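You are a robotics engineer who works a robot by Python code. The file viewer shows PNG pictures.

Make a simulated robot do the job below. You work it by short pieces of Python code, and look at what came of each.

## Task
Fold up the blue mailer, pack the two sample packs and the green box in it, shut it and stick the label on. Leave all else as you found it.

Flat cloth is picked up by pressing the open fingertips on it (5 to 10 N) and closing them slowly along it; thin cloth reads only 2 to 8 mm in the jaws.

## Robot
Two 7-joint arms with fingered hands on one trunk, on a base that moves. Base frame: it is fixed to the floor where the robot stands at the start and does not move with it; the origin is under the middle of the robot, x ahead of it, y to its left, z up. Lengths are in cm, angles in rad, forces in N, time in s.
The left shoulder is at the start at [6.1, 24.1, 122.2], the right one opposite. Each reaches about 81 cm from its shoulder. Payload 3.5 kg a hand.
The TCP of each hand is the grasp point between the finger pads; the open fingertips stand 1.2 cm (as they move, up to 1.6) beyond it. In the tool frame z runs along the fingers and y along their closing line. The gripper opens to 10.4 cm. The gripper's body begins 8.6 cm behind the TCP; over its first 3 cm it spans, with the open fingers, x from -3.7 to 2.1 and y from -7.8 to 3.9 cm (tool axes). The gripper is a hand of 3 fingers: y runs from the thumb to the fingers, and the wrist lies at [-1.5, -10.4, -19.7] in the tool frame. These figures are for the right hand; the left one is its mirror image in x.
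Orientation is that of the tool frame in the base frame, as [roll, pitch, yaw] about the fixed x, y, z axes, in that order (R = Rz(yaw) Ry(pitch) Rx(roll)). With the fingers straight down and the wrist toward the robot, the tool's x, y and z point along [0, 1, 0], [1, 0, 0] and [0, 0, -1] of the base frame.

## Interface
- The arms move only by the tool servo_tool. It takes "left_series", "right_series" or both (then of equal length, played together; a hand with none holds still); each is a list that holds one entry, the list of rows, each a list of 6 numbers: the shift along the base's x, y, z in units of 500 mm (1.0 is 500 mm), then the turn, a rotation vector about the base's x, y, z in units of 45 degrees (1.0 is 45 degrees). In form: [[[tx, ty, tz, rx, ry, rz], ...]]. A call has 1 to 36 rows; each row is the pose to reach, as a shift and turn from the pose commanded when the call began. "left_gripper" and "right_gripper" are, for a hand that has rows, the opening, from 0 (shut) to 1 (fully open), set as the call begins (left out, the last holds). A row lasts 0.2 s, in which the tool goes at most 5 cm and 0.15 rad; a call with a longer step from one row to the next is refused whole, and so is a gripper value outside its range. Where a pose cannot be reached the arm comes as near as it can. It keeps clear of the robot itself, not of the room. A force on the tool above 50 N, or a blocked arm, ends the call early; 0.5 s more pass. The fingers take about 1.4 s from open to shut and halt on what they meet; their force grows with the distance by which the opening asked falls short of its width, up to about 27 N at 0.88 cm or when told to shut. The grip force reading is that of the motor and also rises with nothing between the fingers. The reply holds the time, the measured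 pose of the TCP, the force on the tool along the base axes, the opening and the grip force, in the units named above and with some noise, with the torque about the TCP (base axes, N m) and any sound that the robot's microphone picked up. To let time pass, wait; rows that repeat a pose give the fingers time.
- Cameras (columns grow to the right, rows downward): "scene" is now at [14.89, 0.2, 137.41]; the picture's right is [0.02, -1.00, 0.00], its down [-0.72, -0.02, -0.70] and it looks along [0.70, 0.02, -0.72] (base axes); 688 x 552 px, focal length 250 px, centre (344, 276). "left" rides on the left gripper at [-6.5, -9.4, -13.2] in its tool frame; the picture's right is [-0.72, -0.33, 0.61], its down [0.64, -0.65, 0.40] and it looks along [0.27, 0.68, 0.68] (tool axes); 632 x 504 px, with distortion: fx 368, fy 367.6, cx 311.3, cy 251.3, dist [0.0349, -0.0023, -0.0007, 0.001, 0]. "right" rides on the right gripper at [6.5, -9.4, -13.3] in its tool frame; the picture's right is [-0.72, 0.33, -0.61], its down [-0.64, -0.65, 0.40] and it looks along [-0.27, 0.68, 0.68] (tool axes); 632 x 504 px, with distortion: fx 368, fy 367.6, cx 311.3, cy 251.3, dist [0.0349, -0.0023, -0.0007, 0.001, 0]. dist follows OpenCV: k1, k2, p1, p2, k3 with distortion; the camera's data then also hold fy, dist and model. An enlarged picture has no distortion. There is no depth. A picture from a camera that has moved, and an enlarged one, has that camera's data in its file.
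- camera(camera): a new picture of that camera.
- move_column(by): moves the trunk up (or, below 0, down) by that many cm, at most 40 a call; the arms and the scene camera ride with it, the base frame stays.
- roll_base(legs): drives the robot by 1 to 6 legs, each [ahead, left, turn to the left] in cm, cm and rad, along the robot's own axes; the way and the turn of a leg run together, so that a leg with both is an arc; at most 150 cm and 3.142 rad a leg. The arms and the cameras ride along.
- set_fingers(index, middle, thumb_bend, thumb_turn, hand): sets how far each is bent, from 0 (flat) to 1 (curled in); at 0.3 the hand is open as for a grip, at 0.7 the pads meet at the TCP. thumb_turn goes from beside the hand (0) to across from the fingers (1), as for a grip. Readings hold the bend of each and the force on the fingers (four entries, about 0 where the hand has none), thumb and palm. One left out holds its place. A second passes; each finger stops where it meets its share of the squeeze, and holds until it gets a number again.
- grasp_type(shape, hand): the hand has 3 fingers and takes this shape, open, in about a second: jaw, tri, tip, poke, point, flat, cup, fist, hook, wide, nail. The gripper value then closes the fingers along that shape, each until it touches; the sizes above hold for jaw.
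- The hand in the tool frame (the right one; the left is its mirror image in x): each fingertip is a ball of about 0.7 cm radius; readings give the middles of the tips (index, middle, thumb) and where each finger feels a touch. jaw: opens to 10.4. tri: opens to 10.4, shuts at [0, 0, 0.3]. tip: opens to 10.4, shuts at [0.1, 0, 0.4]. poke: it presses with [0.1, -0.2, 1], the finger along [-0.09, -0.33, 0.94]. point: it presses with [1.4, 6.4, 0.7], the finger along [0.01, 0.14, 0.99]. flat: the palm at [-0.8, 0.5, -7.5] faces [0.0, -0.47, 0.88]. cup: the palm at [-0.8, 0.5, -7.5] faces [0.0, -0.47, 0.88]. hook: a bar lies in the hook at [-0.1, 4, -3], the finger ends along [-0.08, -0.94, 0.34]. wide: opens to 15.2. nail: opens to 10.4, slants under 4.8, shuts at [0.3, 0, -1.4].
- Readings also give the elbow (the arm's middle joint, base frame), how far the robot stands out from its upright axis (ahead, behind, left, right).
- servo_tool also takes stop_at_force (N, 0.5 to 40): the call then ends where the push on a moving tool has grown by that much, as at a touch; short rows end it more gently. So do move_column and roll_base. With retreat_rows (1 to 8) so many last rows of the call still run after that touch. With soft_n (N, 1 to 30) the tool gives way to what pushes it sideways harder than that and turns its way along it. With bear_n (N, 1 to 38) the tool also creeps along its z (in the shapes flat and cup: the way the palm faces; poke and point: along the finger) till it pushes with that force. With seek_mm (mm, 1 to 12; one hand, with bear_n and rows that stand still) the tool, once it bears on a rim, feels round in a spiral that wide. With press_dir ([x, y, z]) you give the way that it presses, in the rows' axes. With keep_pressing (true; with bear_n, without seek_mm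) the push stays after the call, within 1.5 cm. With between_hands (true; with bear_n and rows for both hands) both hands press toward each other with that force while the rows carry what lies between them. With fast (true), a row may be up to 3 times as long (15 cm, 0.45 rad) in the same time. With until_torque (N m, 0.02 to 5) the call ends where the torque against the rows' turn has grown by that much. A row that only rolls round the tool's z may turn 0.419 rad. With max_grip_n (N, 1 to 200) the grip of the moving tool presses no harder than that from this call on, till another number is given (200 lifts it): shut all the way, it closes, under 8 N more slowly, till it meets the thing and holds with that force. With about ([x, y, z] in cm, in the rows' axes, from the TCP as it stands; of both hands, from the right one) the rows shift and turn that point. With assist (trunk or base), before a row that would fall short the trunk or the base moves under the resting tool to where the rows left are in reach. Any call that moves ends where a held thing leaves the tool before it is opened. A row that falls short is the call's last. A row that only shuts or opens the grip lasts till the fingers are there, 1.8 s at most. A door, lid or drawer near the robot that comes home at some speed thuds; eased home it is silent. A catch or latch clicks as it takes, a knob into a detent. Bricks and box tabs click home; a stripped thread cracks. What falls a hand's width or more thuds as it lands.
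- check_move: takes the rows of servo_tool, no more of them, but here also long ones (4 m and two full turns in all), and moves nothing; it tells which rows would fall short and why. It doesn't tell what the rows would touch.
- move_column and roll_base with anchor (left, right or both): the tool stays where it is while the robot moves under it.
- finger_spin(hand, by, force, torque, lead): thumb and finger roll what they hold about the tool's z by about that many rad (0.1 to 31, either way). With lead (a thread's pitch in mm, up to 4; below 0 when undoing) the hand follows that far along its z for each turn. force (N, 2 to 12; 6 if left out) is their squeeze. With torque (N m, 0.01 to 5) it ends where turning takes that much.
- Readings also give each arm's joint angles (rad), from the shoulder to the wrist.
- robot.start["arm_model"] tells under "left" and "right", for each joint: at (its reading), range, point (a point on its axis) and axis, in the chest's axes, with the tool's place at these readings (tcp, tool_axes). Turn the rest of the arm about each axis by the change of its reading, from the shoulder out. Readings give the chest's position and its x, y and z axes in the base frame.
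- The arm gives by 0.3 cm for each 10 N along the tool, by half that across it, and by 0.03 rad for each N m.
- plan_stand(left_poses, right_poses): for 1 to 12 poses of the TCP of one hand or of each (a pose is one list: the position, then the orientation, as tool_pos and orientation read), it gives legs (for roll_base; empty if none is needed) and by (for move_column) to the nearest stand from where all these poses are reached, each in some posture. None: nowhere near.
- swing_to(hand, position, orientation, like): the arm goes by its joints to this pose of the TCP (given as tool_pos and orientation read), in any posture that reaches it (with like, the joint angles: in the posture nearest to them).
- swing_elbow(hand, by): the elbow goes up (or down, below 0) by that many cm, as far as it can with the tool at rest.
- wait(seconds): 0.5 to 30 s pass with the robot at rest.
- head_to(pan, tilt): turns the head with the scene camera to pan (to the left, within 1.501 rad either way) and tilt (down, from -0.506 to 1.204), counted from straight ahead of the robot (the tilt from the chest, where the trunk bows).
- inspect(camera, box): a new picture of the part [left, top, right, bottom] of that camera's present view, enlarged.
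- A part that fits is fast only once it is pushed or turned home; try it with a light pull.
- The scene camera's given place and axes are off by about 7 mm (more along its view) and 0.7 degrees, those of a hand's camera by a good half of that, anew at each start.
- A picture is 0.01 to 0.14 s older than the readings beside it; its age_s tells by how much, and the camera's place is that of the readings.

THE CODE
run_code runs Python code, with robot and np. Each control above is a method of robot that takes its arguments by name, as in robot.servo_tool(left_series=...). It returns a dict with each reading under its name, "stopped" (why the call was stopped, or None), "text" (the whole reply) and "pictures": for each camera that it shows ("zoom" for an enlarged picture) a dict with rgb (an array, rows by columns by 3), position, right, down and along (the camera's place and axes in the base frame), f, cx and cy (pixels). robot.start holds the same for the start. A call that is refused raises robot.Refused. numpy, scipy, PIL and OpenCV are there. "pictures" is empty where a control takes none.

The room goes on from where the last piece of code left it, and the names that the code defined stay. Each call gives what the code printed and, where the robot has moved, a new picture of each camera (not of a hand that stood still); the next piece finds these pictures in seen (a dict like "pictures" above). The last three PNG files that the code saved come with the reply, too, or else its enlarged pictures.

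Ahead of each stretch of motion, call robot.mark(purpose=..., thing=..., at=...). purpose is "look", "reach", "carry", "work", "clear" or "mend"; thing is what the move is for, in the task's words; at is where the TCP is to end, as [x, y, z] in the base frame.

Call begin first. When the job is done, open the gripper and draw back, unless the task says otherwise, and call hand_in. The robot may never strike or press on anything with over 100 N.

Request:
begin()

```text
The code runs in /workdir/runs/start0.
clock: 0.0
left_tool_pos: [37.76, 16.08, 94.47]
left_orientation: [-3.141, -0.001, 1.57]
left_contact_force: [0.4, -0.4, 0.7]
left_wrist_torque: [-0.02, -0.01, -0.02]
left_opening: 10.35
left_gripper_force: 0.0
left_shape: jaw
left_bend: [0.3, 0.3, 0.3, 0.97]
left_finger forces: [0.0, 0.0, 0.0, 0.0, 0.0, 0.0]
left_fingertips: [[-0.56, 5.8, 0.31], [1.12, 5.89, 0.38], [0.0, -5.89, 0.19]]
left_joint angles: [0.218, 0.108, -0.358, 2.51, -0.101, -1.965, 0.323]
left_elbow: [11.95, 26.44, 92.34]
right_tool_pos: [43.71, -18.06, 97.22]
right_orientation: [3.141, 0.001, 1.57]
right_contact_force: [-0.9, -0.1, -0.6]
right_wrist_torque: [-0.03, 0.01, -0.03]
right_opening: 10.36
right_gripper_force: 0.1
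right_shape: jaw
right_bend: [0.3, 0.3, 0.3, 0.97]
right_finger forces: [0.0, 0.0, 0.0, 0.0, 0.0, 0.0]
right_fingertips: [[0.58, 5.8, 0.29], [-1.11, 5.94, 0.41], [-0.02, -5.94, 0.21]]
right_joint angles: [0.51, 0.337, -0.384, 2.339, 0.223, -1.965, 0.552]
right_elbow: [19.61, -33.2, 96.33]
trunk travel left (down, up): [-31.8, 43.6]
robot x, y, heading: [-0.07, 0.17, 0.002]
stands out: [51.3, 24.0, 32.7, 39.7]
chest position: [4.01, 0.06, 122.47]
chest axes: [[0.9936, 0.0, -0.1134], [0.0, 1.0, 0.0], [0.1134, 0.0, 0.9936]]
head pan, tilt: [0.023, 0.801]
at 0 s; pictures: scene, right, left
```

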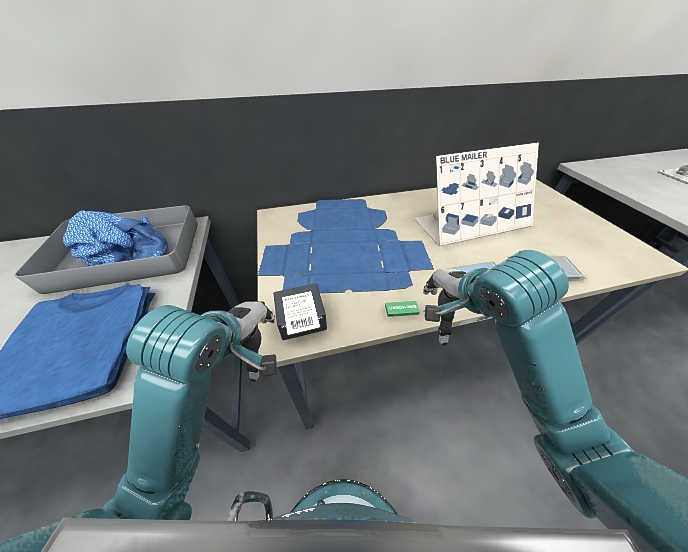

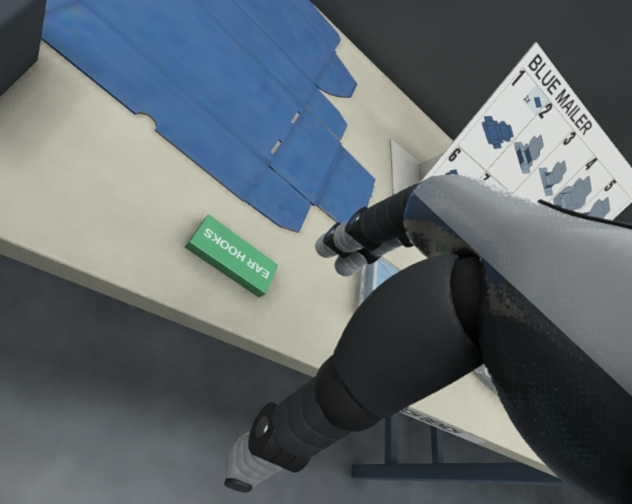

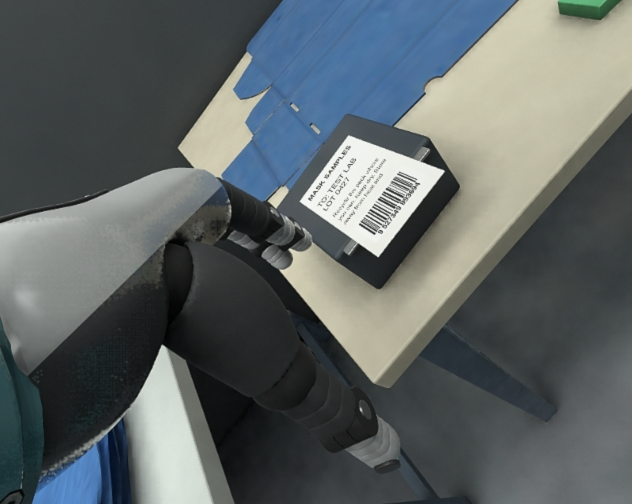

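```python
from PIL import Image
import cv2
def sv(p,name):
    Image.fromarray(p['rgb']).save(name)
r=robot.inspect(camera="scene",box=[425,135,550,250]); sv(r['pictures']['zoom'],'a.png'); print(r['text'])
r=robot.inspect(camera="scene",box=[250,185,445,310]); sv(r['pictures']['zoom'],'b.png')
r=robot.inspect(camera="scene",box=[410,225,600,345]); sv(r['pictures']['zoom'],'c.png')
print(robot.start.keys())
print(robot.start['arm_model'])
```

```text
4.80 times; it has an f, cx and cy of its own
dict_keys(['stopped', 'text', 'clock', 'left_tool_pos', 'left_orientation', 'left_contact_force', 'left_wrist_torque', 'left_opening', 'left_gripper_force', 'left_shape', 'left_bend', 'left_finger forces', 'left_fingertips', 'left_joint angles', 'left_elbow', 'right_tool_pos', 'right_orientation', 'right_contact_force', 'right_wrist_torque', 'right_opening', 'right_gripper_force', 'right_shape', 'right_bend', 'right_finger forces', 'right_fingertips', 'right_joint angles', 'right_elbow', 'trunk travel left (down, up)', 'robot x, y, heading', 'stands out', 'chest position', 'chest axes', 'head pan, tilt', 'pictures', 'arm_model'])
{'left': {'at': [0.21886, 0.10891, -0.35727, 2.50996, -0.10036, -1.96542, 0.32289], 'range': [[-1.15192, 2.96706], [-0.40143, 2.56563], [-2.56563, 2.56563], [0.03491, 2.51327], [-2.86234, 2.86234], [-2.00713, 2.00713], [-3.00197, 3.00197]], 'point': [[2.0, 17.35, 0.0], [2.0, 24.05, 0.0], [3.95, 25.04, -8.78], [11.16, 26.33, -28.79], [16.97, 23.1, -22.2], [23.98, 17.55, -5.51], [27.77, 17.56, -9.5]], 'axis': [[0.0, -1.0, 0.0], [0.9761, 0.0, 0.2171], [-0.2158, -0.1088, 0.9704], [-0.3192, -0.9313, -0.1754], [-0.3706, 0.293, -0.8814], [-0.2301, -0.9483, -0.2185], [-0.6882, -0.0001, 0.7255]], 'slides': [False, False, False, False, False, False, False], 'tcp':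 [36.59, 16.05, -23.93], 'tool_axes': [[-0.0001, 1.0, 0.0001], [0.9936, 0.0001, 0.113], [0.113, 0.0001, -0.9936]]}, 'right': {'at': [0.50946, 0.33685, -0.3831, 2.33926, 0.22375, -1.96576, 0.551], 'range': [[-1.15192, 2.96706], [-0.40143, 2.56563], [-2.56563, 2.56563], [0.03491, 2.51327], [-2.86234, 2.86234], [-2.00713, 2.00713], [-3.00197, 3.00197]], 'point': [[2.0, -17.35, 0.0], [2.0, -24.05, 0.0], [6.16, -27.04, -7.46], [18.38, -33.01, -23.86], [23.79, -28.68, -17.57], [29.58, -19.53, -2.04], [33.36, -19.53, -6.03]], 'axis': [[0.0, -1.0, 0.0], [-0.873, 0.0, -0.4876], [0.4602, -0.3305, -0.824], [0.1769, -0.8754, 0.4499], [0.3056, 0.4834, 0.8203], [0.3801, -0.8519, 0.3603], [0.6881, 0.0002, -0.7256]], 'slides': [False, False, False, False, False, False, False], 'tcp': [42.18, -18.01, -20.46], 'tool_axes': [[-0.0003, 1.0, -0.0001], [0.9936, 0.0003, 0.1129], [0.1129, 0.0, -0.9936]]}}
at 0 s; pictures: a.png, b.png, c.png
```

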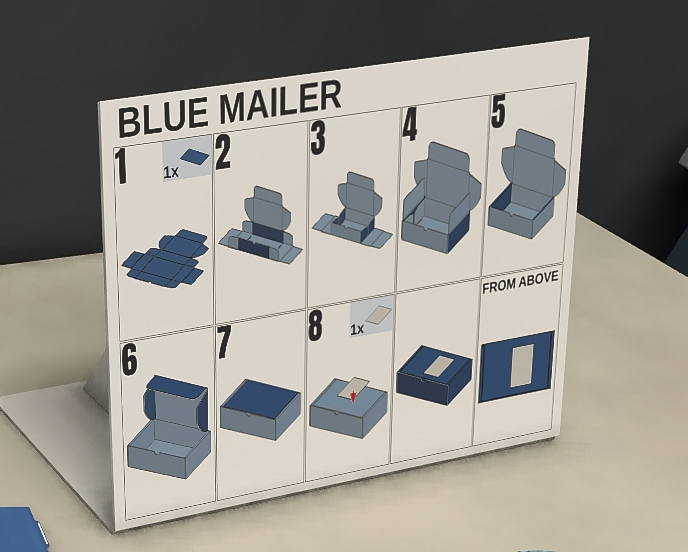

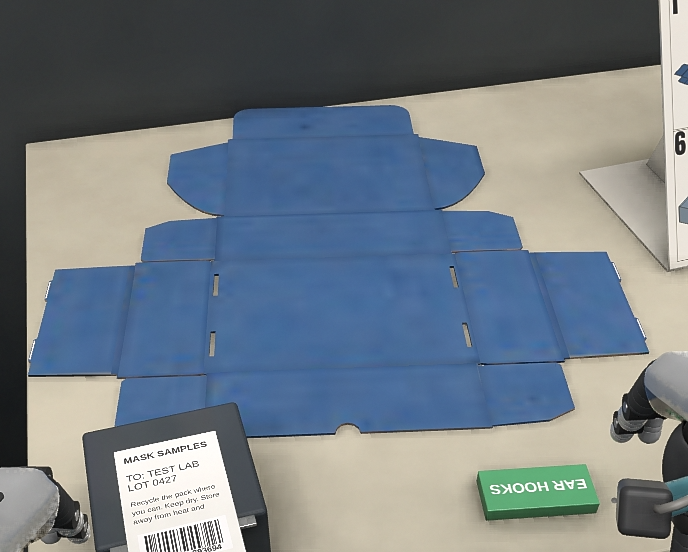

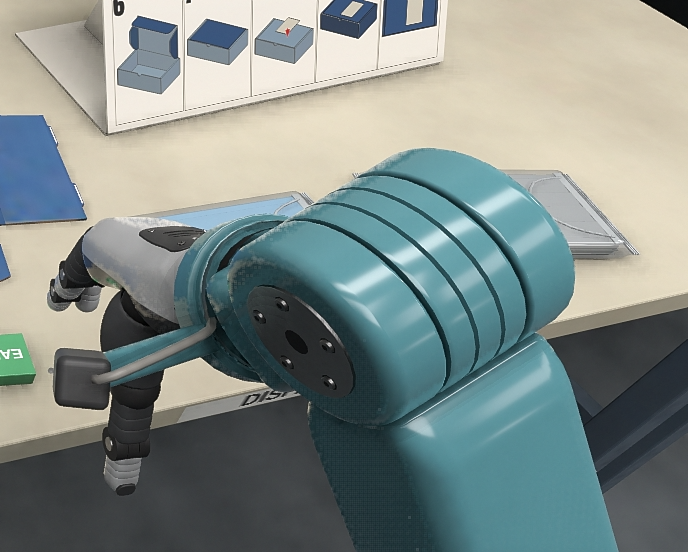

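```python
r=robot.inspect(camera="scene",box=[438,155,500,205]); sv(r['pictures']['zoom'],'a.png'); print(r['text'])
r=robot.inspect(camera="scene",box=[482,148,544,198]); sv(r['pictures']['zoom'],'b.png')
r=robot.inspect(camera="scene",box=[438,185,538,245]); sv(r['pictures']['zoom'],'c.png')
```

```text
11.04 times; it has an f, cx and cy of its own
at 0 s; pictures: a.png, b.png, c.png
```

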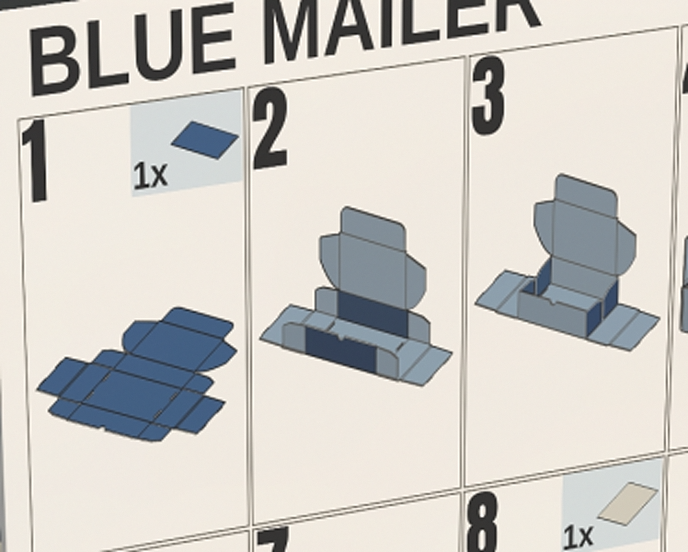

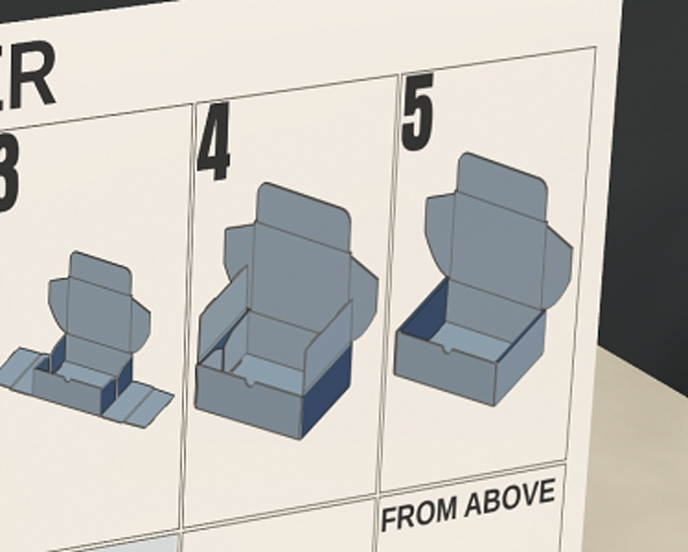

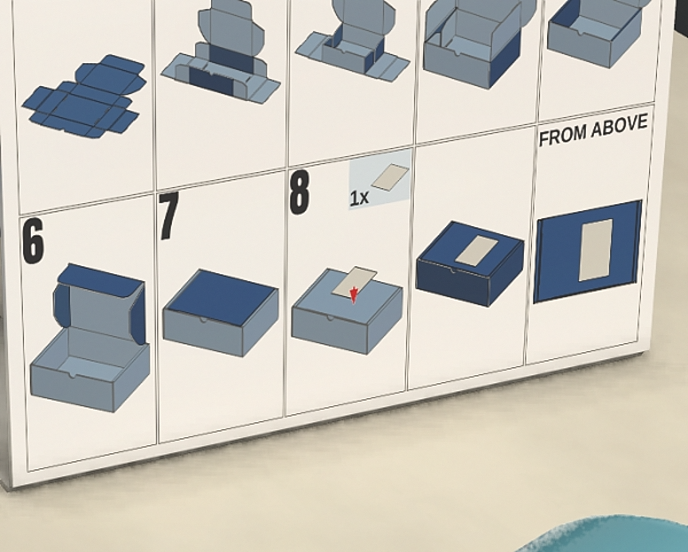

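```python
S0=robot.start['pictures']
for k,p in S0.items():
    print(k,{a:b for a,b in p.items() if a!='rgb'})
def ray(p,u,v):
    f=p['f']; fy=p.get('fy',f)
    if p.get('dist') is not None:
        K=np.array([[f,0,p['cx']],[0,fy,p['cy']],[0,0,1.]])
        x,y=cv2.undistortPoints(np.array([[[u,v]]],float),K,np.array(p['dist'],float))[0,0]
    else:
        x=(u-p['cx'])/f; y=(v-p['cy'])/fy
    d=np.array(p['right'])*x+np.array(p['down'])*y+np.array(p['along'])
    return np.array(p['position'],float),d/np.linalg.norm(d)
def onz(p,u,v,z):
    o,d=ray(p,u,v); return o+d*(z-o[2])/d[2]
def tri(*obs):
    A=np.zeros((3,3));b=np.zeros(3);R=[]
    for p,u,v in obs:
        o,d=ray(p,u,v); M=np.eye(3)-np.outer(d,d); A+=M;b+=M@o;R.append((o,M))
    X=np.linalg.solve(A,b)
    return X,[round(float(np.linalg.norm(M@(X-o))),2) for o,M in R]
def proj(p,X):
    X=np.atleast_2d(np.array(X,float))-np.array(p['position'])
    x=X@np.array(p['right']);y=X@np.array(p['down']);z=X@np.array(p['along'])
    x=x/z;y=y/z
    if p.get('dist') is not None:
        k1,k2,p1,p2,k3=p['dist']; r2=x*x+y*y; c=1+k1*r2+k2*r2**2+k3*r2**3
        x,y=x*c+2*p1*x*y+p2*(r2+2*x*x), y*c+p1*(r2+2*y*y)+2*p2*x*y
    return np.stack([p['f']*x+p['cx'],p.get('fy',p['f'])*y+p['cy']],1)
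def zoom(cam,box,name=None):
    p=robot.inspect(camera=cam,box=[int(b) for b in box])['pictures']['zoom']
    if name: sv(p,name)
    return p
np.set_printoptions(precision=2,suppress=True,linewidth=160)
zs=zoom('scene',[335,225,445,315],'a.png')
zr=zoom('right',[120,60,400,300],'b.png')
zl=zoom('left',[200,30,480,300],'c.png')
print({a:b for a,b in zr.items() if a!='rgb'})
```

```text
scene {'position': array([ 14.89,   0.2 , 137.41]), 'right': array([ 0.0227, -0.9997,  0.    ]), 'down': array([-0.7177, -0.0163, -0.6962]), 'along': array([ 0.696 ,  0.0158, -0.7179]), 'f': 249.5, 'cx': 344.0, 'cy': 276.0, 'age_s': 0.103}
right {'position': array([ 34.11, -11.51, 110.38]), 'right': array([ 0.3254, -0.7198,  0.6132]), 'down': array([-0.6525, -0.6403, -0.4053]), 'along': array([ 0.6843, -0.2683, -0.678 ]), 'f': 368.0, 'cx': 311.3, 'cy': 251.3, 'fy': 367.6, 'dist': array([ 0.0349, -0.0023, -0.0007,  0.001 ,  0.    ]), 'model': 'radial', 'age_s': 0.069}
left {'position': array([ 28.31,   9.55, 107.84]), 'right': array([-0.326 , -0.7182, -0.6147]), 'down': array([-0.6521,  0.6416, -0.4038]), 'along': array([ 0.6844,  0.2692, -0.6776]), 'f': 368.0, 'cx': 311.3, 'cy': 251.3, 'fy': 367.6, 'dist': array([ 0.0349, -0.0023, -0.0007,  0.001 ,  0.    ]), 'model': 'radial', 'age_s': 0.078}
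{'position': array([ 34.11, -11.51, 110.38]), 'right': array([ 0.33, -0.72,  0.61]), 'down': array([-0.65, -0.64, -0.41]), 'along': array([ 0.68, -0.27, -0.68]), 'f': 778.9, 'cx': 423.1, 'cy': 401.0, 'age_s': 0.069}
at 0 s; pictures: a.png, b.png, c.png
```

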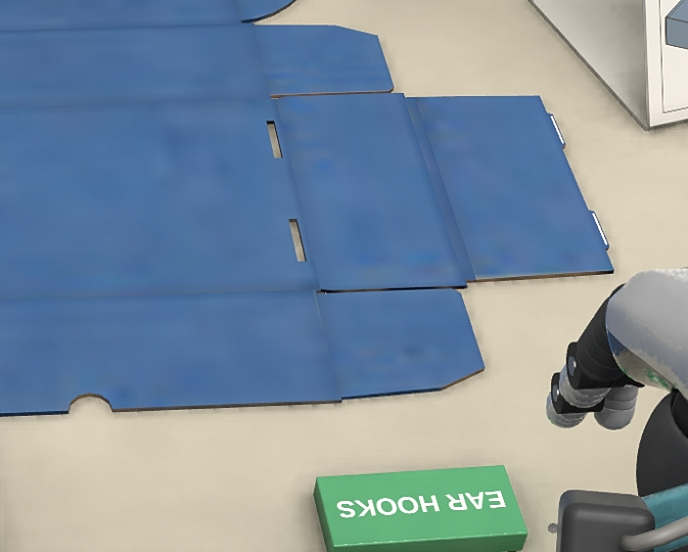

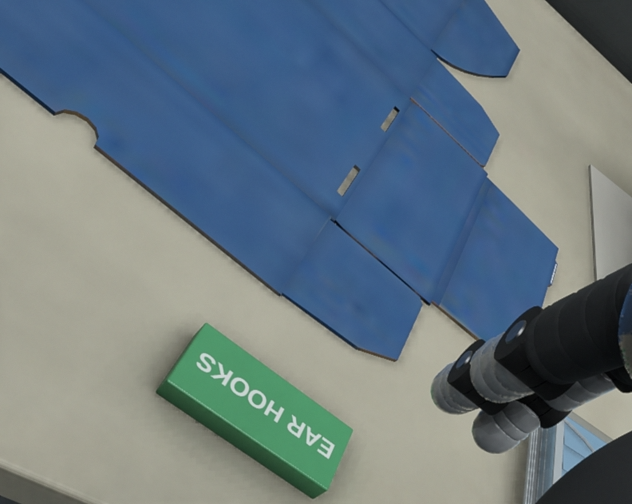

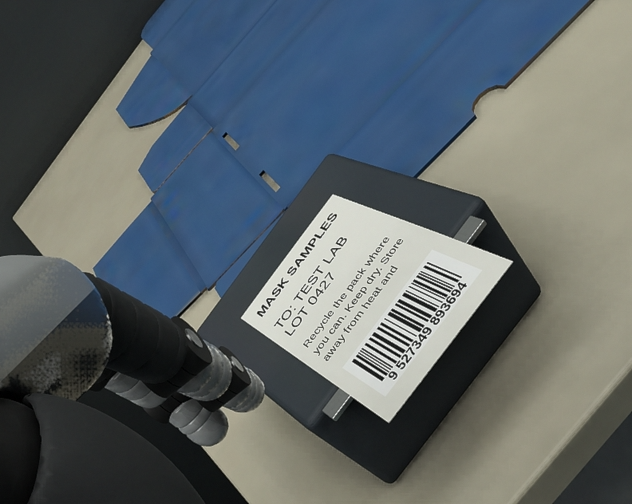

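```python
zs2=zoom('scene',[250,225,360,345],'a.png')
print('notch R',tri((zs,112,407),(zr,97,146),(zl,507,85)))
print('notch L',tri((zs,69,409),(zr,55,111),(zl,474,114)))
print('slot near',tri((zs,297,240),(zr,348,181)))
print('slot far',tri((zs,274,139),(zr,390,119)))
print('front ear',tri((zs,484,367),(zr,398,359)))
print('back ear',tri((zs,393,90),(zr,485,165)))
print('green',tri((zs,316,478),(zr,206,323)),tri((zs,505,465),(zr,353,430)),tri((zs,527,532),(zr,328,489)))
```

```text
notch R (array([64.28, -1.75, 79.12]), [0.75, 0.41, 0.4])
notch L (array([64.06,  0.55, 79.3 ]), [0.57, 0.4, 0.28])
slot near (array([ 82.73, -12.51,  74.16]), [0.07, 0.07])
slot far (array([ 91.09, -11.74,  75.21]), [0.19, 0.19])
front ear (array([ 78.39, -24.45,  67.96]), [0.28, 0.28])
back ear (array([ 95.58, -20.03,  75.87]), [0.44, 0.44])
green (array([ 63.59, -11.71,  74.78]), [0.36, 0.36]) (array([ 79.06, -27.75,  57.22]), [0.13, 0.13]) (array([ 67.77, -25.91,  64.33]), [0.67, 0.67])
at 0 s; pictures: a.png
```

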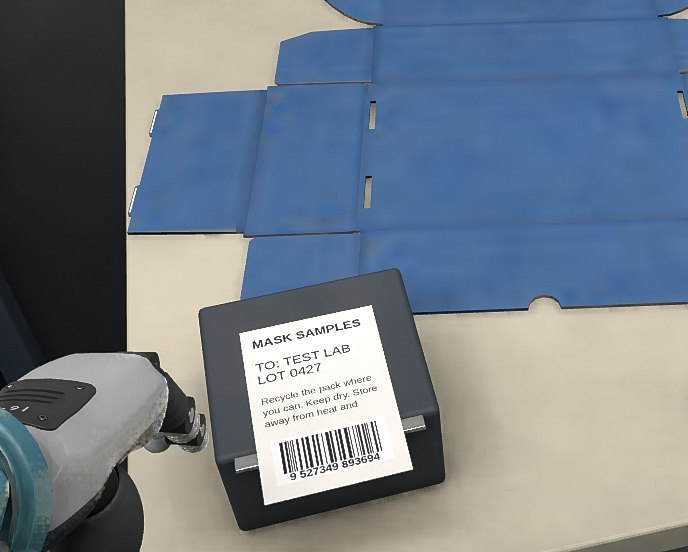

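```python
print('notch R',tri((zr,97,146),(zl,507,85)))
print('notch L',tri((zr,55,111),(zl,474,114)))
print('slotL near',tri((zs2,368,192),(zl,270,181)))
print('slotL far',tri((zs2,373,115),(zl,231,142)))
print('label',tri((zs2,240,332),(zl,241,319)),tri((zs2,372,305),(zl,333,194)),tri((zs2,413,470),(zl,513,263)),tri((zs2,264,505),(zl,389,423)))
def topview(ps,z,xr,yr,s=12,name=None,grid=5):
    # image: up = +x, left = +y
    H=int((xr[1]-xr[0])*s);W=int((yr[1]-yr[0])*s)
    xs=xr[1]-(np.arange(H)+.5)/s; ys=yr[1]-(np.arange(W)+.5)/s
    X,Y=np.meshgrid(xs,ys,indexing='ij')
    P=np.stack([X.ravel(),Y.ravel(),np.full(X.size,z)],1)
    out=np.zeros((H,W,3),np.uint8)
    for p in ps:
        uv=proj(p,P).astype(np.float32)
        im=cv2.remap(p['rgb'],uv[:,0].reshape(H,W),uv[:,1].reshape(H,W),cv2.INTER_CUBIC)
        h,w=p['rgb'].shape[:2]
        m=((uv[:,0]>1)&(uv[:,0]<w-2)&(uv[:,1]>1)&(uv[:,1]<h-2)&((P-p['position'])@p['along']>0)).reshape(H,W)
        out[m]=im[m]
    if grid:
        ov=out.copy()
        for x in range(int(np.ceil(xr[0]/grid))*grid,int(xr[1])+1,grid):
            v=int((xr[1]-x)*s); cv2.line(ov,(0,v),(W,v),(255,255,0),1)
        for y in range(int(np.ceil(yr[0]/grid))*grid,int(yr[1])+1,grid):
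            u=int((yr[1]-y)*s); cv2.line(ov,(u,0),(u,H),(255,255,0),1)
        out=cv2.addWeighted(out,.75,ov,.25,0)
        for x in range(int(np.ceil(xr[0]/grid))*grid,int(xr[1])+1,grid):
            v=int((xr[1]-x)*s); cv2.putText(out,str(x),(2,v-2),0,.4,(255,0,0),1)
        for y in range(int(np.ceil(yr[0]/grid))*grid,int(yr[1])+1,grid):
            u=int((yr[1]-y)*s); cv2.putText(out,str(y),(u+2,12),0,.4,(255,0,0),1)
    if name: Image.fromarray(out).save(name)
    return out
zb=zoom('scene',[250,185,445,345])
topview([S0['scene'],zb,zs,zs2],78.5,(40,135),(-75,40),s=10,name='a.png');
```

```text
notch R (array([63.78, -2.05, 79.28]), [0.1, 0.1])
notch L (array([63.58,  0.32, 79.48]), [0.16, 0.16])
slotL near (array([74.51, 12.41, 79.81]), [0.43, 0.43])
slotL far (array([83.27, 13.  , 79.69]), [0.48, 0.48])
label (array([56.13, 17.09, 86.44]), [0.24, 0.24]) (array([57.67,  9.63, 87.04]), [0.3, 0.3]) (array([46.61,  6.41, 87.11]), [0.23, 0.23]) (array([44.66, 13.65, 86.87]), [0.2, 0.2])
at 0 s; pictures: a.png
```

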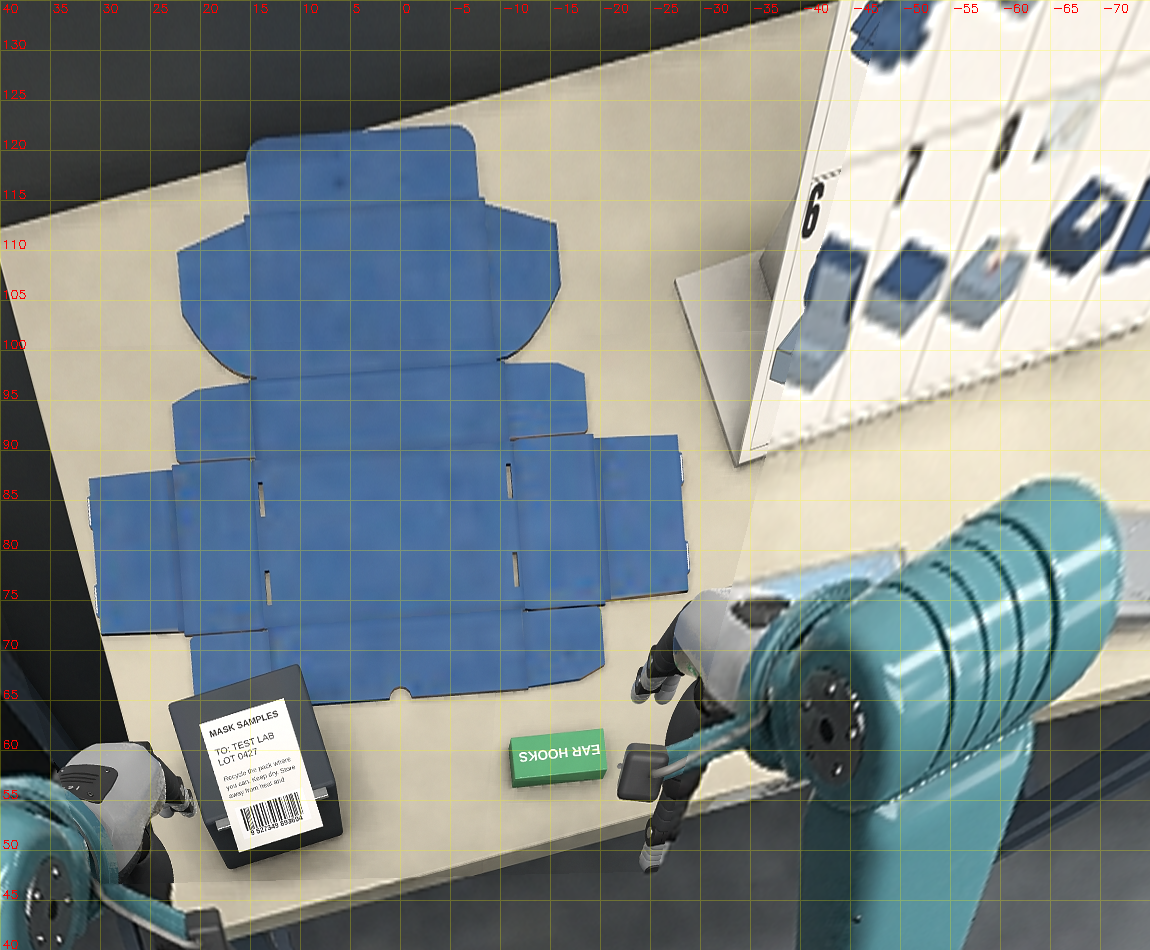

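```python
z1=zoom('right',[225,130,335,240],'a.png')
z2=zoom('right',[90,75,200,165],'b.png')
z3=zoom('left',[210,50,330,210],'c.png')
```

```text
at 0 s; pictures: a.png, b.png, c.png
```

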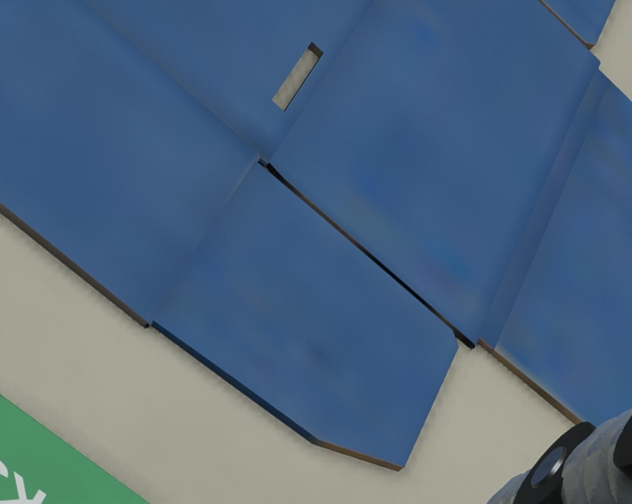

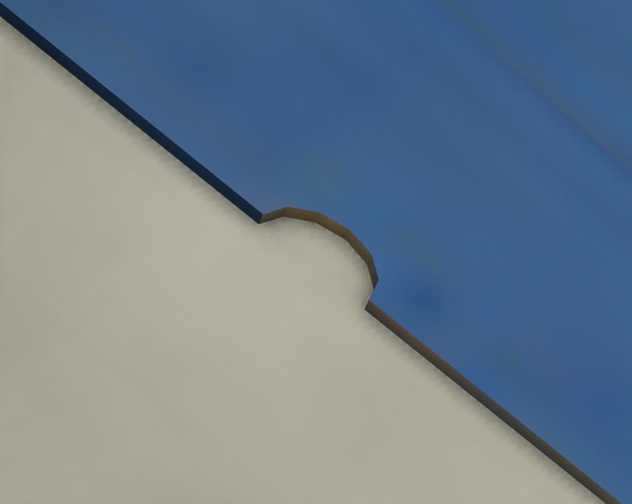

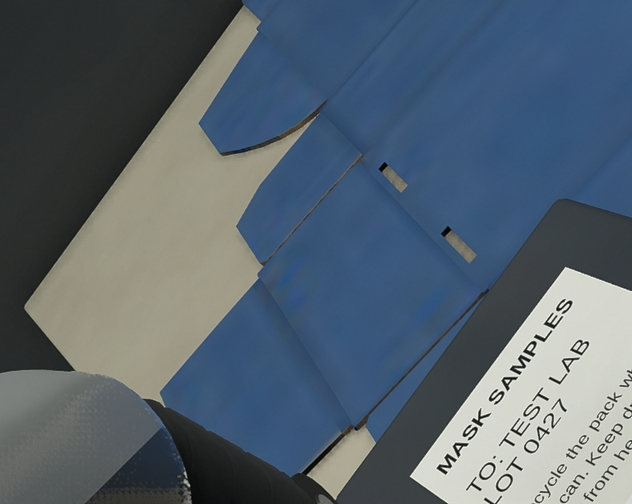

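```python
z4=zoom('scene',[385,232,440,282],'a.png')
z5=zoom('scene',[252,236,307,286],'b.png')
z6=zoom('scene',[290,190,400,250],'c.png')
```

```text
at 0 s; pictures: a.png, b.png, c.png
```

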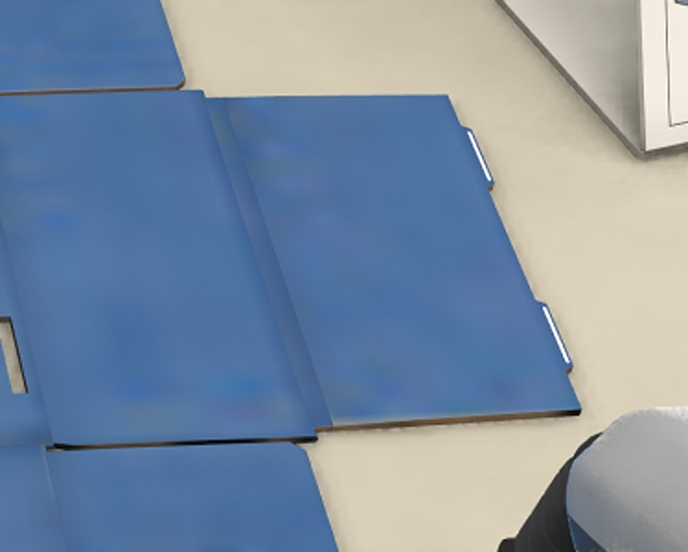

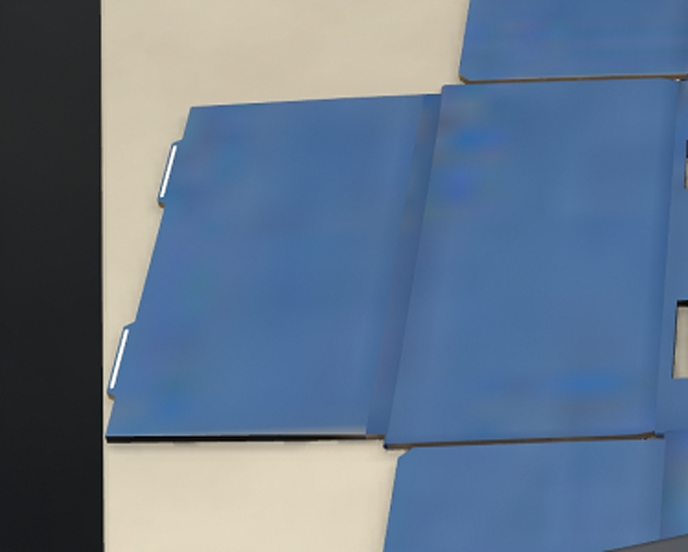

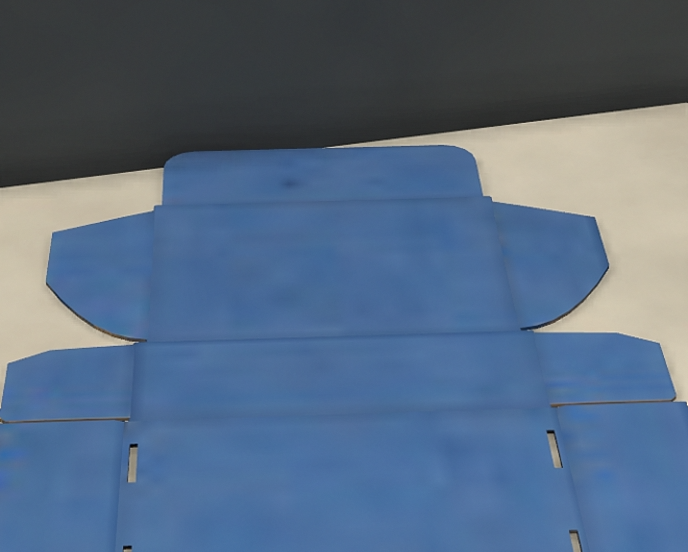

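```python
z1=zoom('right',[205,400,335,504],'a.png')
z2=zoom('right',[305,190,425,286],'b.png')
z3=zoom('scene',[415,265,485,350],'c.png')
```

```text
at 0 s; pictures: a.png, b.png, c.png
```

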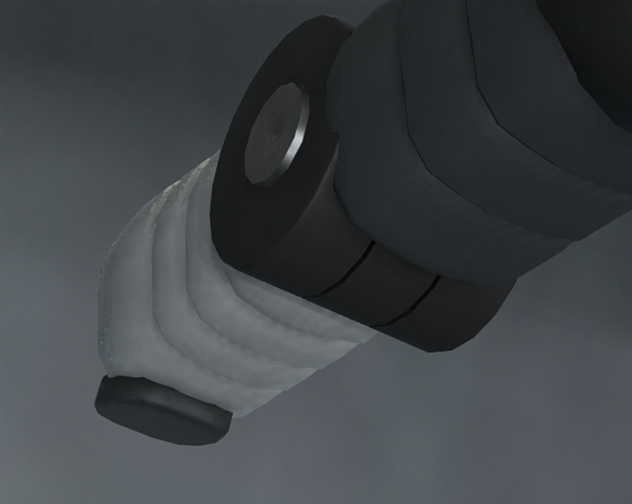

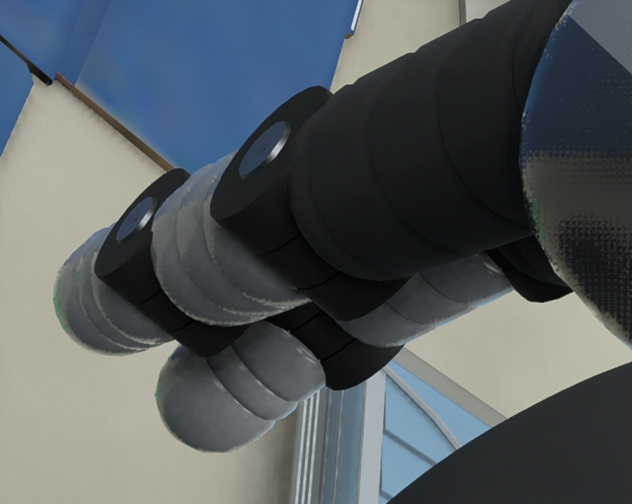

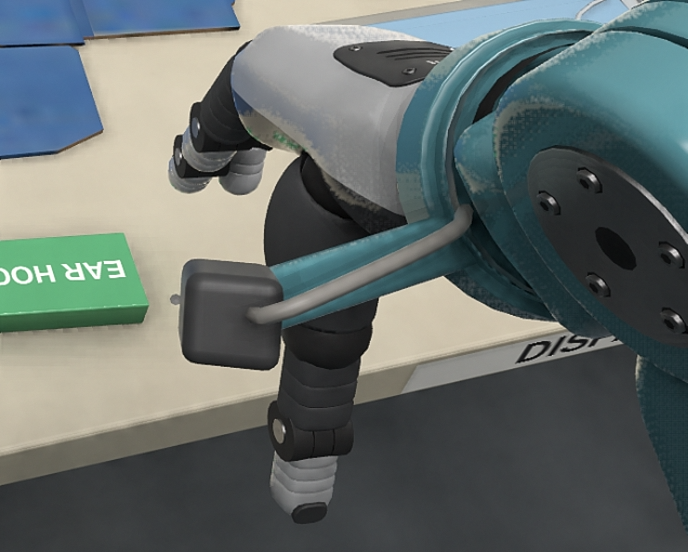

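```python
z1=zoom('scene',[180,330,460,552],'a.png')
print(onz(S0['scene'],310,428,0),onz(S0['scene'],245,447,0))
from scipy.spatial.transform import Rotation as Rot
def rpy(R): return Rot.from_matrix(R).as_euler('xyz')
def Rm(o): return Rot.from_euler('xyz',o).as_matrix()
R0=np.array([[0,1,0],[1,0,0],[0,0,-1.]])
for L,Rr in [([80,5,80],[66,-5,80]),([88,5,80],[90,-15,80]),([95,15,80],[100,-15,80])]:
    r=robot.plan_stand(left_poses=[L+list(rpy(R0))],right_poses=[Rr+list(rpy(R0))]); print(r['text'])
```

```text
[45.65 17.3   0.  ] [37.32 46.34  0.  ]
legs: [[15.0, 0.0, 0.0]]
by: -20.0
legs: [[22.5, -7.5, 0.0]]
by: -20.0
legs: [[37.5, -15.0, 0.0], [0.0, 0.0, 0.262]]
by: -10.0
at 0 s; pictures: scene, a.png
```

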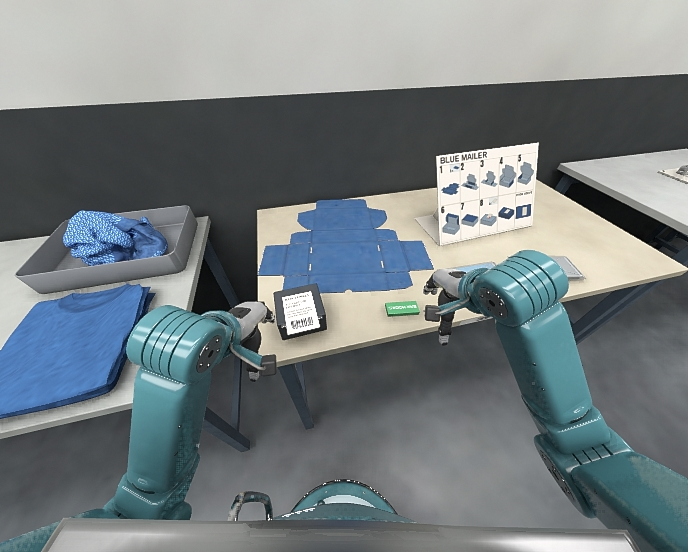

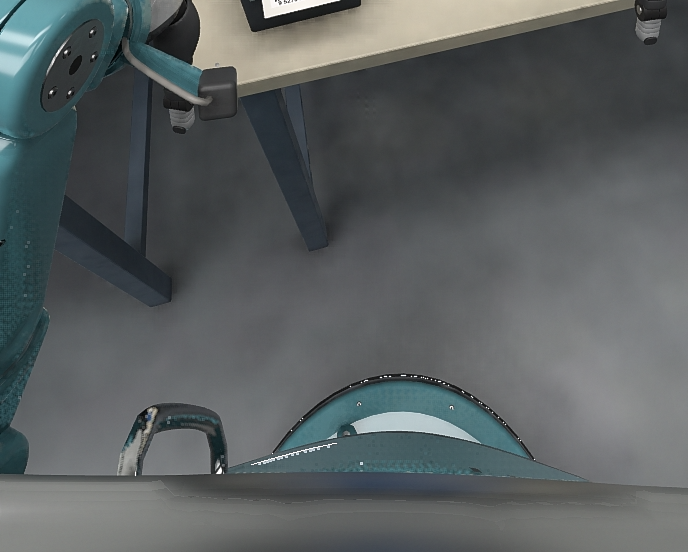

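```python
AM=robot.start['arm_model']
from scipy.optimize import least_squares
def fk(side,q,chest):
    m=AM[side]; R=np.eye(3); t=np.zeros(3); pts=[]
    for i in range(7):
        p=np.array(m['point'][i]); a=np.array(m['axis'][i]); a=a/np.linalg.norm(a)
        pts.append(R@p+t)
        Ri=Rot.from_rotvec(a*(q[i]-m['at'][i])).as_matrix()
        t=R@(p-Ri@p)+t; R=R@Ri
    tcp=R@np.array(m['tcp'])+t; Rt=R@np.array(m['tool_axes']).T
    cp,cR=chest
    return cp+cR@tcp,cR@Rt,[cp+cR@p for p in pts]
def chest_of(r): return np.array(r['chest position']),np.array(r['chest axes']).T
st=robot.start
for s in ('left','right'):
    p,R,pts=fk(s,st[s+'_joint angles'],chest_of(st)); print(p,rpy(R),pts[3],st[s+'_tool_pos'],st[s+'_elbow'])
r=robot.check_move(right_series=[[[0.3,0.1,-0.1,0,0,0],[0.6,0.2,-0.2,0,0,0]]]); print(r['text']); print(r.keys())
for z in (80,):
  for x in (60,65,70,75,80,85,90,95):
    r=robot.plan_stand(right_poses=[[x,-10,z]+list(rpy(R0))]); print(x,z,r['text'].replace('\n',' '))
```

```text
[37.63 16.07 94.53] [-3.14  0.    1.57] [11.81 26.36 92.59] [37.76, 16.08, 94.47] [11.95, 26.44, 92.34]
[ 43.63 -17.94  97.37] [ 3.14 -0.    1.57] [ 19.58 -32.95  96.69] [43.71, -18.06, 97.22] [19.61, -33.2, 96.33]
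right hand would fall short: row 2 (row 2: the arm is stretched; short by 2.7 cm and 0.0 rad; the last pose is in reach with the trunk moved by -15.0 cm; with assist the robot looks for a place from which the rows are in reach)
right fingertips at the last pose, as now bent (base frame): [[79.5, -7.4, 87.0], [79.6, -9.1, 86.9], [67.8, -8.0, 87.1]]
dict_keys(['stopped', 'text', 'right hand would fall short', 'right fingertips at the last pose, as now bent (base frame)', 'pictures'])
60 80 legs: [] by: -10.0
65 80 legs: [] by: -20.0
70 80 legs: [[7.5, 0.0, 0.0]] by: -10.0
75 80 legs: [[7.5, 0.0, 0.0]] by: -20.0
80 80 legs: [[7.5, 0.0, 0.0]] by: -30.0
85 80 legs: [[15.0, 7.5, 0.0]] by: -20.0
90 80 legs: [[15.0, 0.0, 0.0], [0.0, 0.0, 0.262]] by: -20.0
95 80 legs: [[22.5, -7.5, 0.0], [0.0, 0.0, 0.262]] by: -20.0
at 0 s; pictures: scene
```

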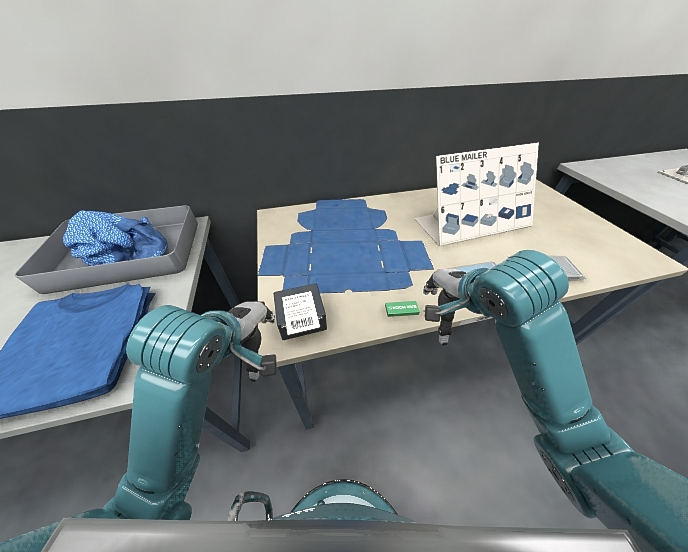

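```python
def show(r,sides=('left','right')):
    if r.get('stopped'): print('STOPPED',r['stopped'])
    for s in sides:
        if s+'_tool_pos' in r:
            print(s,r[s+'_tool_pos'],r[s+'_orientation'],'F',r[s+'_contact_force'],'open',r[s+'_opening'],'g',r[s+'_gripper_force'],'elb',r[s+'_elbow'])
    known=('clock','left_','right_','trunk travel','robot x','stands out','chest ','head pan')
    for l in r['text'].split('\n'):
        if not l.startswith(known): print('  >',l)
robot.mark(purpose="reach",thing="blue mailer",at=[63.9,11,94.5])
r=robot.roll_base(legs=[[26.8,-7.8,0.05]]); last=r
print(r['text'])
```

```text
clock: 2.2
left_tool_pos: [63.8, 10.63, 94.52]
left_orientation: [3.141, 0.001, 1.619]
left_contact_force: [0.2, 0.5, -0.3]
left_wrist_torque: [0.0, 0.02, -0.02]
left_opening: 10.35
left_gripper_force: 0.0
left_shape: jaw
left_bend: [0.3, 0.3, 0.3, 0.97]
left_finger forces: [0.1, 0.0, 0.0, 0.0, 0.0, 0.0]
left_fingertips: [[-0.56, 5.8, 0.31], [1.12, 5.89, 0.38], [0.0, -5.89, 0.19]]
left_joint angles: [0.218, 0.108, -0.358, 2.51, -0.101, -1.965, 0.323]
left_elbow: [37.27, 19.61, 92.61]
right_tool_pos: [71.3, -23.05, 97.29]
right_orientation: [-3.141, 0.001, 1.62]
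right_contact_force: [-0.3, 0.5, -0.2]
right_wrist_torque: [-0.02, 0.0, -0.01]
right_opening: 10.36
right_gripper_force: 0.0
right_shape: jaw
right_bend: [0.3, 0.3, 0.3, 0.97]
right_finger forces: [0.0, 0.0, 0.0, 0.1, 0.0, 0.1]
right_fingertips: [[0.58, 5.8, 0.29], [-1.11, 5.94, 0.41], [-0.02, -5.94, 0.21]]
right_joint angles: [0.51, 0.337, -0.384, 2.339, 0.223, -1.965, 0.552]
right_elbow: [48.17, -39.28, 96.41]
trunk travel left (down, up): [-31.8, 43.6]
robot x, y, heading: [26.93, -7.39, 0.055]
stands out: [51.3, 24.0, 32.7, 39.7]
chest position: [30.93, -6.97, 122.3]
chest axes: [[0.9923, 0.0491, -0.1137], [-0.0494, 0.9988, 0.0001], [0.1136, 0.0055, 0.9935]]
head pan, tilt: [0.023, 0.801]
at 2 s; pictures: scene, right, left
```

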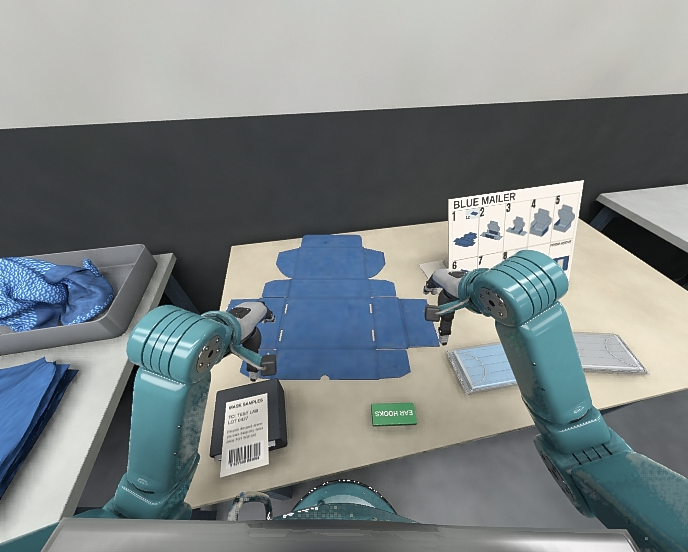

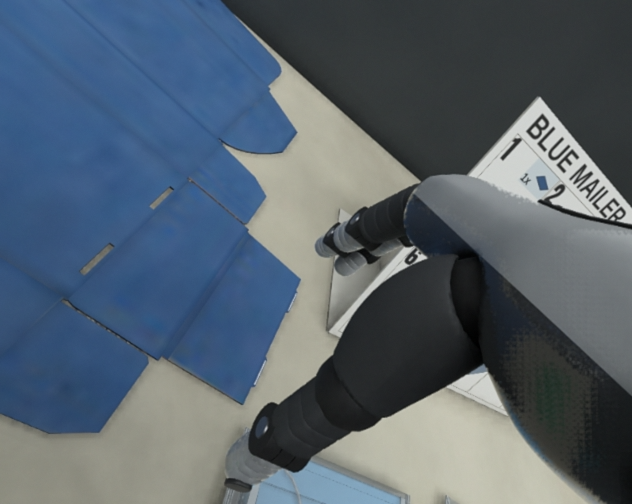

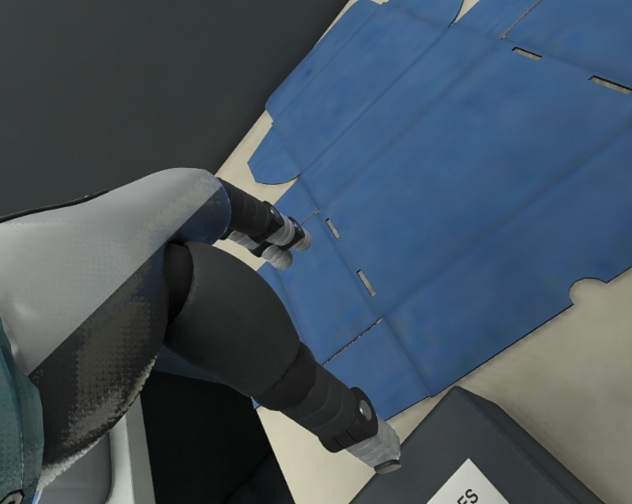

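```python
S1=dict(seen)
ys=zoom('scene',[255,265,445,400],'a.png')
yr=zoom('right',[20,110,340,440],'b.png')
yl=zoom('left',[300,10,632,410],'c.png')
```

```text
at 2 s; pictures: a.png, b.png, c.png
```

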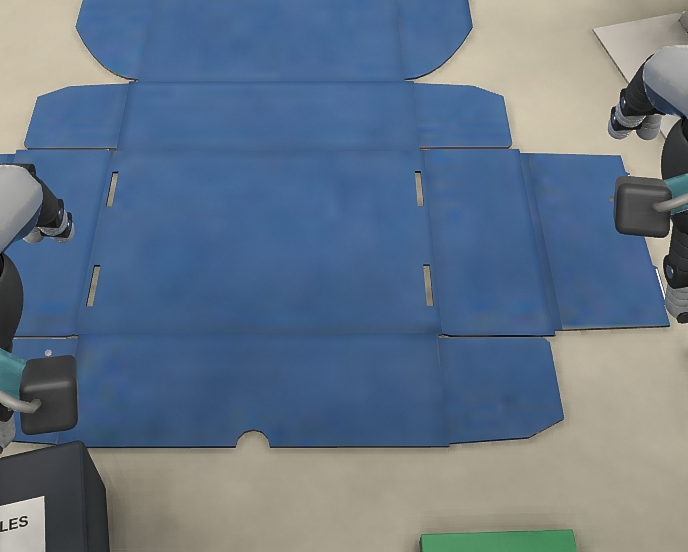

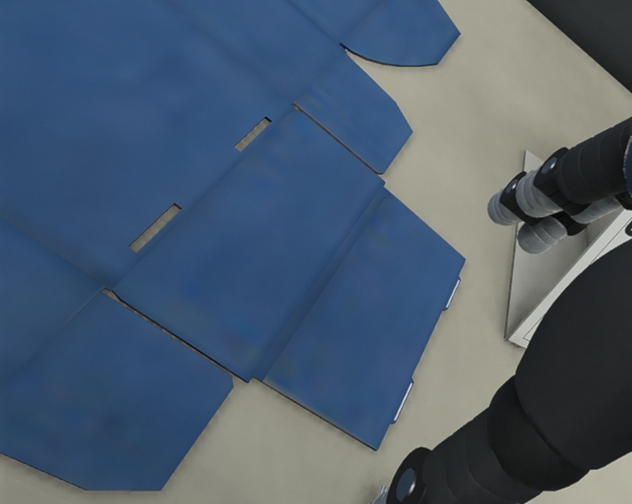

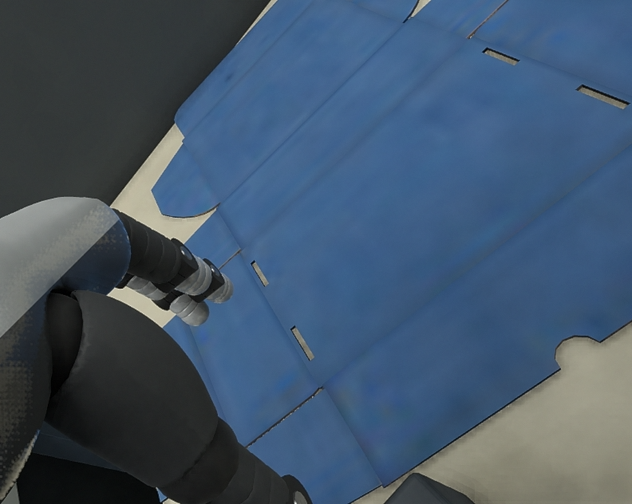

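```python
def corr(p,cam,C=None):
    C=CAL if C is None else C
    c=C[cam]; A=np.stack([p['right'],p['down'],p['along']],1)
    A2=A@Rot.from_rotvec(c[3:]).as_matrix()
    q=dict(p); q['position']=np.array(p['position'])+A@c[:3]; q['right'],q['down'],q['along']=A2.T
    return q
OBS={
'SRn':[(zs,'scene',297,240),(zr,'right',348,180.5),(ys,'scene',428,285),(yr,'right',155,228),(yl,'left',603,97)],
'SRf':[(zs,'scene',274,139.5),(zr,'right',390,119),(ys,'scene',419,189),(yr,'right',253,134.5),(yl,'left',501,57)],
'SLn':[(zs2,'scene',368,192),(zl,'left',270,181),(ys,'scene',93.5,286),(yl,'left',302.5,343)],
'SLf':[(zs2,'scene',373,115),(zl,'left',231,141.5),(ys,'scene',112,189),(yl,'left',260,273.5)],
'nR':[(zs,'scene',112,407),(zr,'right',97,145),(zl,'left',507,85),(ys,'scene',270,446),(yl,'left',601,341)],
'nL':[(zs,'scene',69,409.5),(zr,'right',55,110),(zl,'left',474,114),(ys,'scene',236,446),(yl,'left',559,368)],
'wRn':[(zs,'scene',613,270),(ys,'scene',669,325),(yr,'right',377,448)],
'wRf':[(zs,'scene',540,96),(zr,'right',558,249),(ys,'scene',621,155.5),(yr,'right',465,260)],
'eR':[(zs,'scene',484,367),(zr,'right',398,359),(ys,'scene',563,418),(yr,'right',162,489)],
'fR':[(zr,'right',519,50),(yr,'right',460,33),(ys,'scene',472,27)][:2],
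}
cams=['scene','left','right']
def bundle(OBS,extra=None,planar=True):
    names=list(OBS)
    X0=[tri(*[(p,u,v) for p,c,u,v in OBS[n]])[0] for n in names]
    def res(x):
        C={c:x[6*i:6*i+6] for i,c in enumerate(cams)}; out=[]
        for i,c in enumerate(cams):
            s=(0.45,0.007) if c=='scene' else (0.25,0.004)
            out+=list(C[c][:3]/s[0])+list(C[c][3:]/s[1])
        for j,n in enumerate(names):
            X=x[19+3*j:22+3*j]
            for p,c,u,v in OBS[n]:
                out+=list((proj(corr(p,c,C),X)[0]-[u,v])/1.5)
            if planar and not n.startswith('_'): out.append((X[2]-x[18])/(0.03 if n[0]=='S' else 0.2))
        if extra: out+=extra(x,C)
        return np.array(out)
    s=least_squares(res,np.r_[np.zeros(18),79.4,np.ravel(X0)])
    x=s.x
    cov=np.linalg.inv(s.jac.T@s.jac)
    return {c:x[6*i:6*i+6] for i,c in enumerate(cams)},x[18],{n:x[19+3*j:22+3*j] for j,n in enumerate(names)},s,np.sqrt(np.diag(cov))
CAL,ZB,PT,s,sd=bundle(OBS)
print(ZB,sd[18],s.cost,len(s.fun),sd[19:25])
for c in cams: print(c,CAL[c][:3],np.degrees(CAL[c][3:]))
for n in PT: print(n,PT[n])
```

```text
79.60416937028397 0.21279929068707093 12.50406108370487 110 [0.18 0.19 0.21 0.19 0.19 0.21]
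scene [ 0.34  0.21 -0.49] [-0.32  0.23  0.37]
left [ 0.1   0.02 -0.25] [-0.24 -0.01 -0.31]
right [-0.18 -0.3   0.26] [ 0.09  0.02 -0.03]
SRn [ 75.72 -12.06  79.61]
SRf [ 84.32 -11.5   79.6 ]
SLn [74.21 12.12 79.6 ]
SLf [82.8  12.69 79.6 ]
nR [63.59 -1.88 79.58]
nL [63.45  0.39 79.64]
wRn [ 73.74 -28.9   79.54]
wRf [ 88.7  -27.95  79.56]
eR [ 66.56 -20.74  79.61]
fR [109.09 -16.13  79.59]
at 2 s; pictures: none, as the robot has not moved
```

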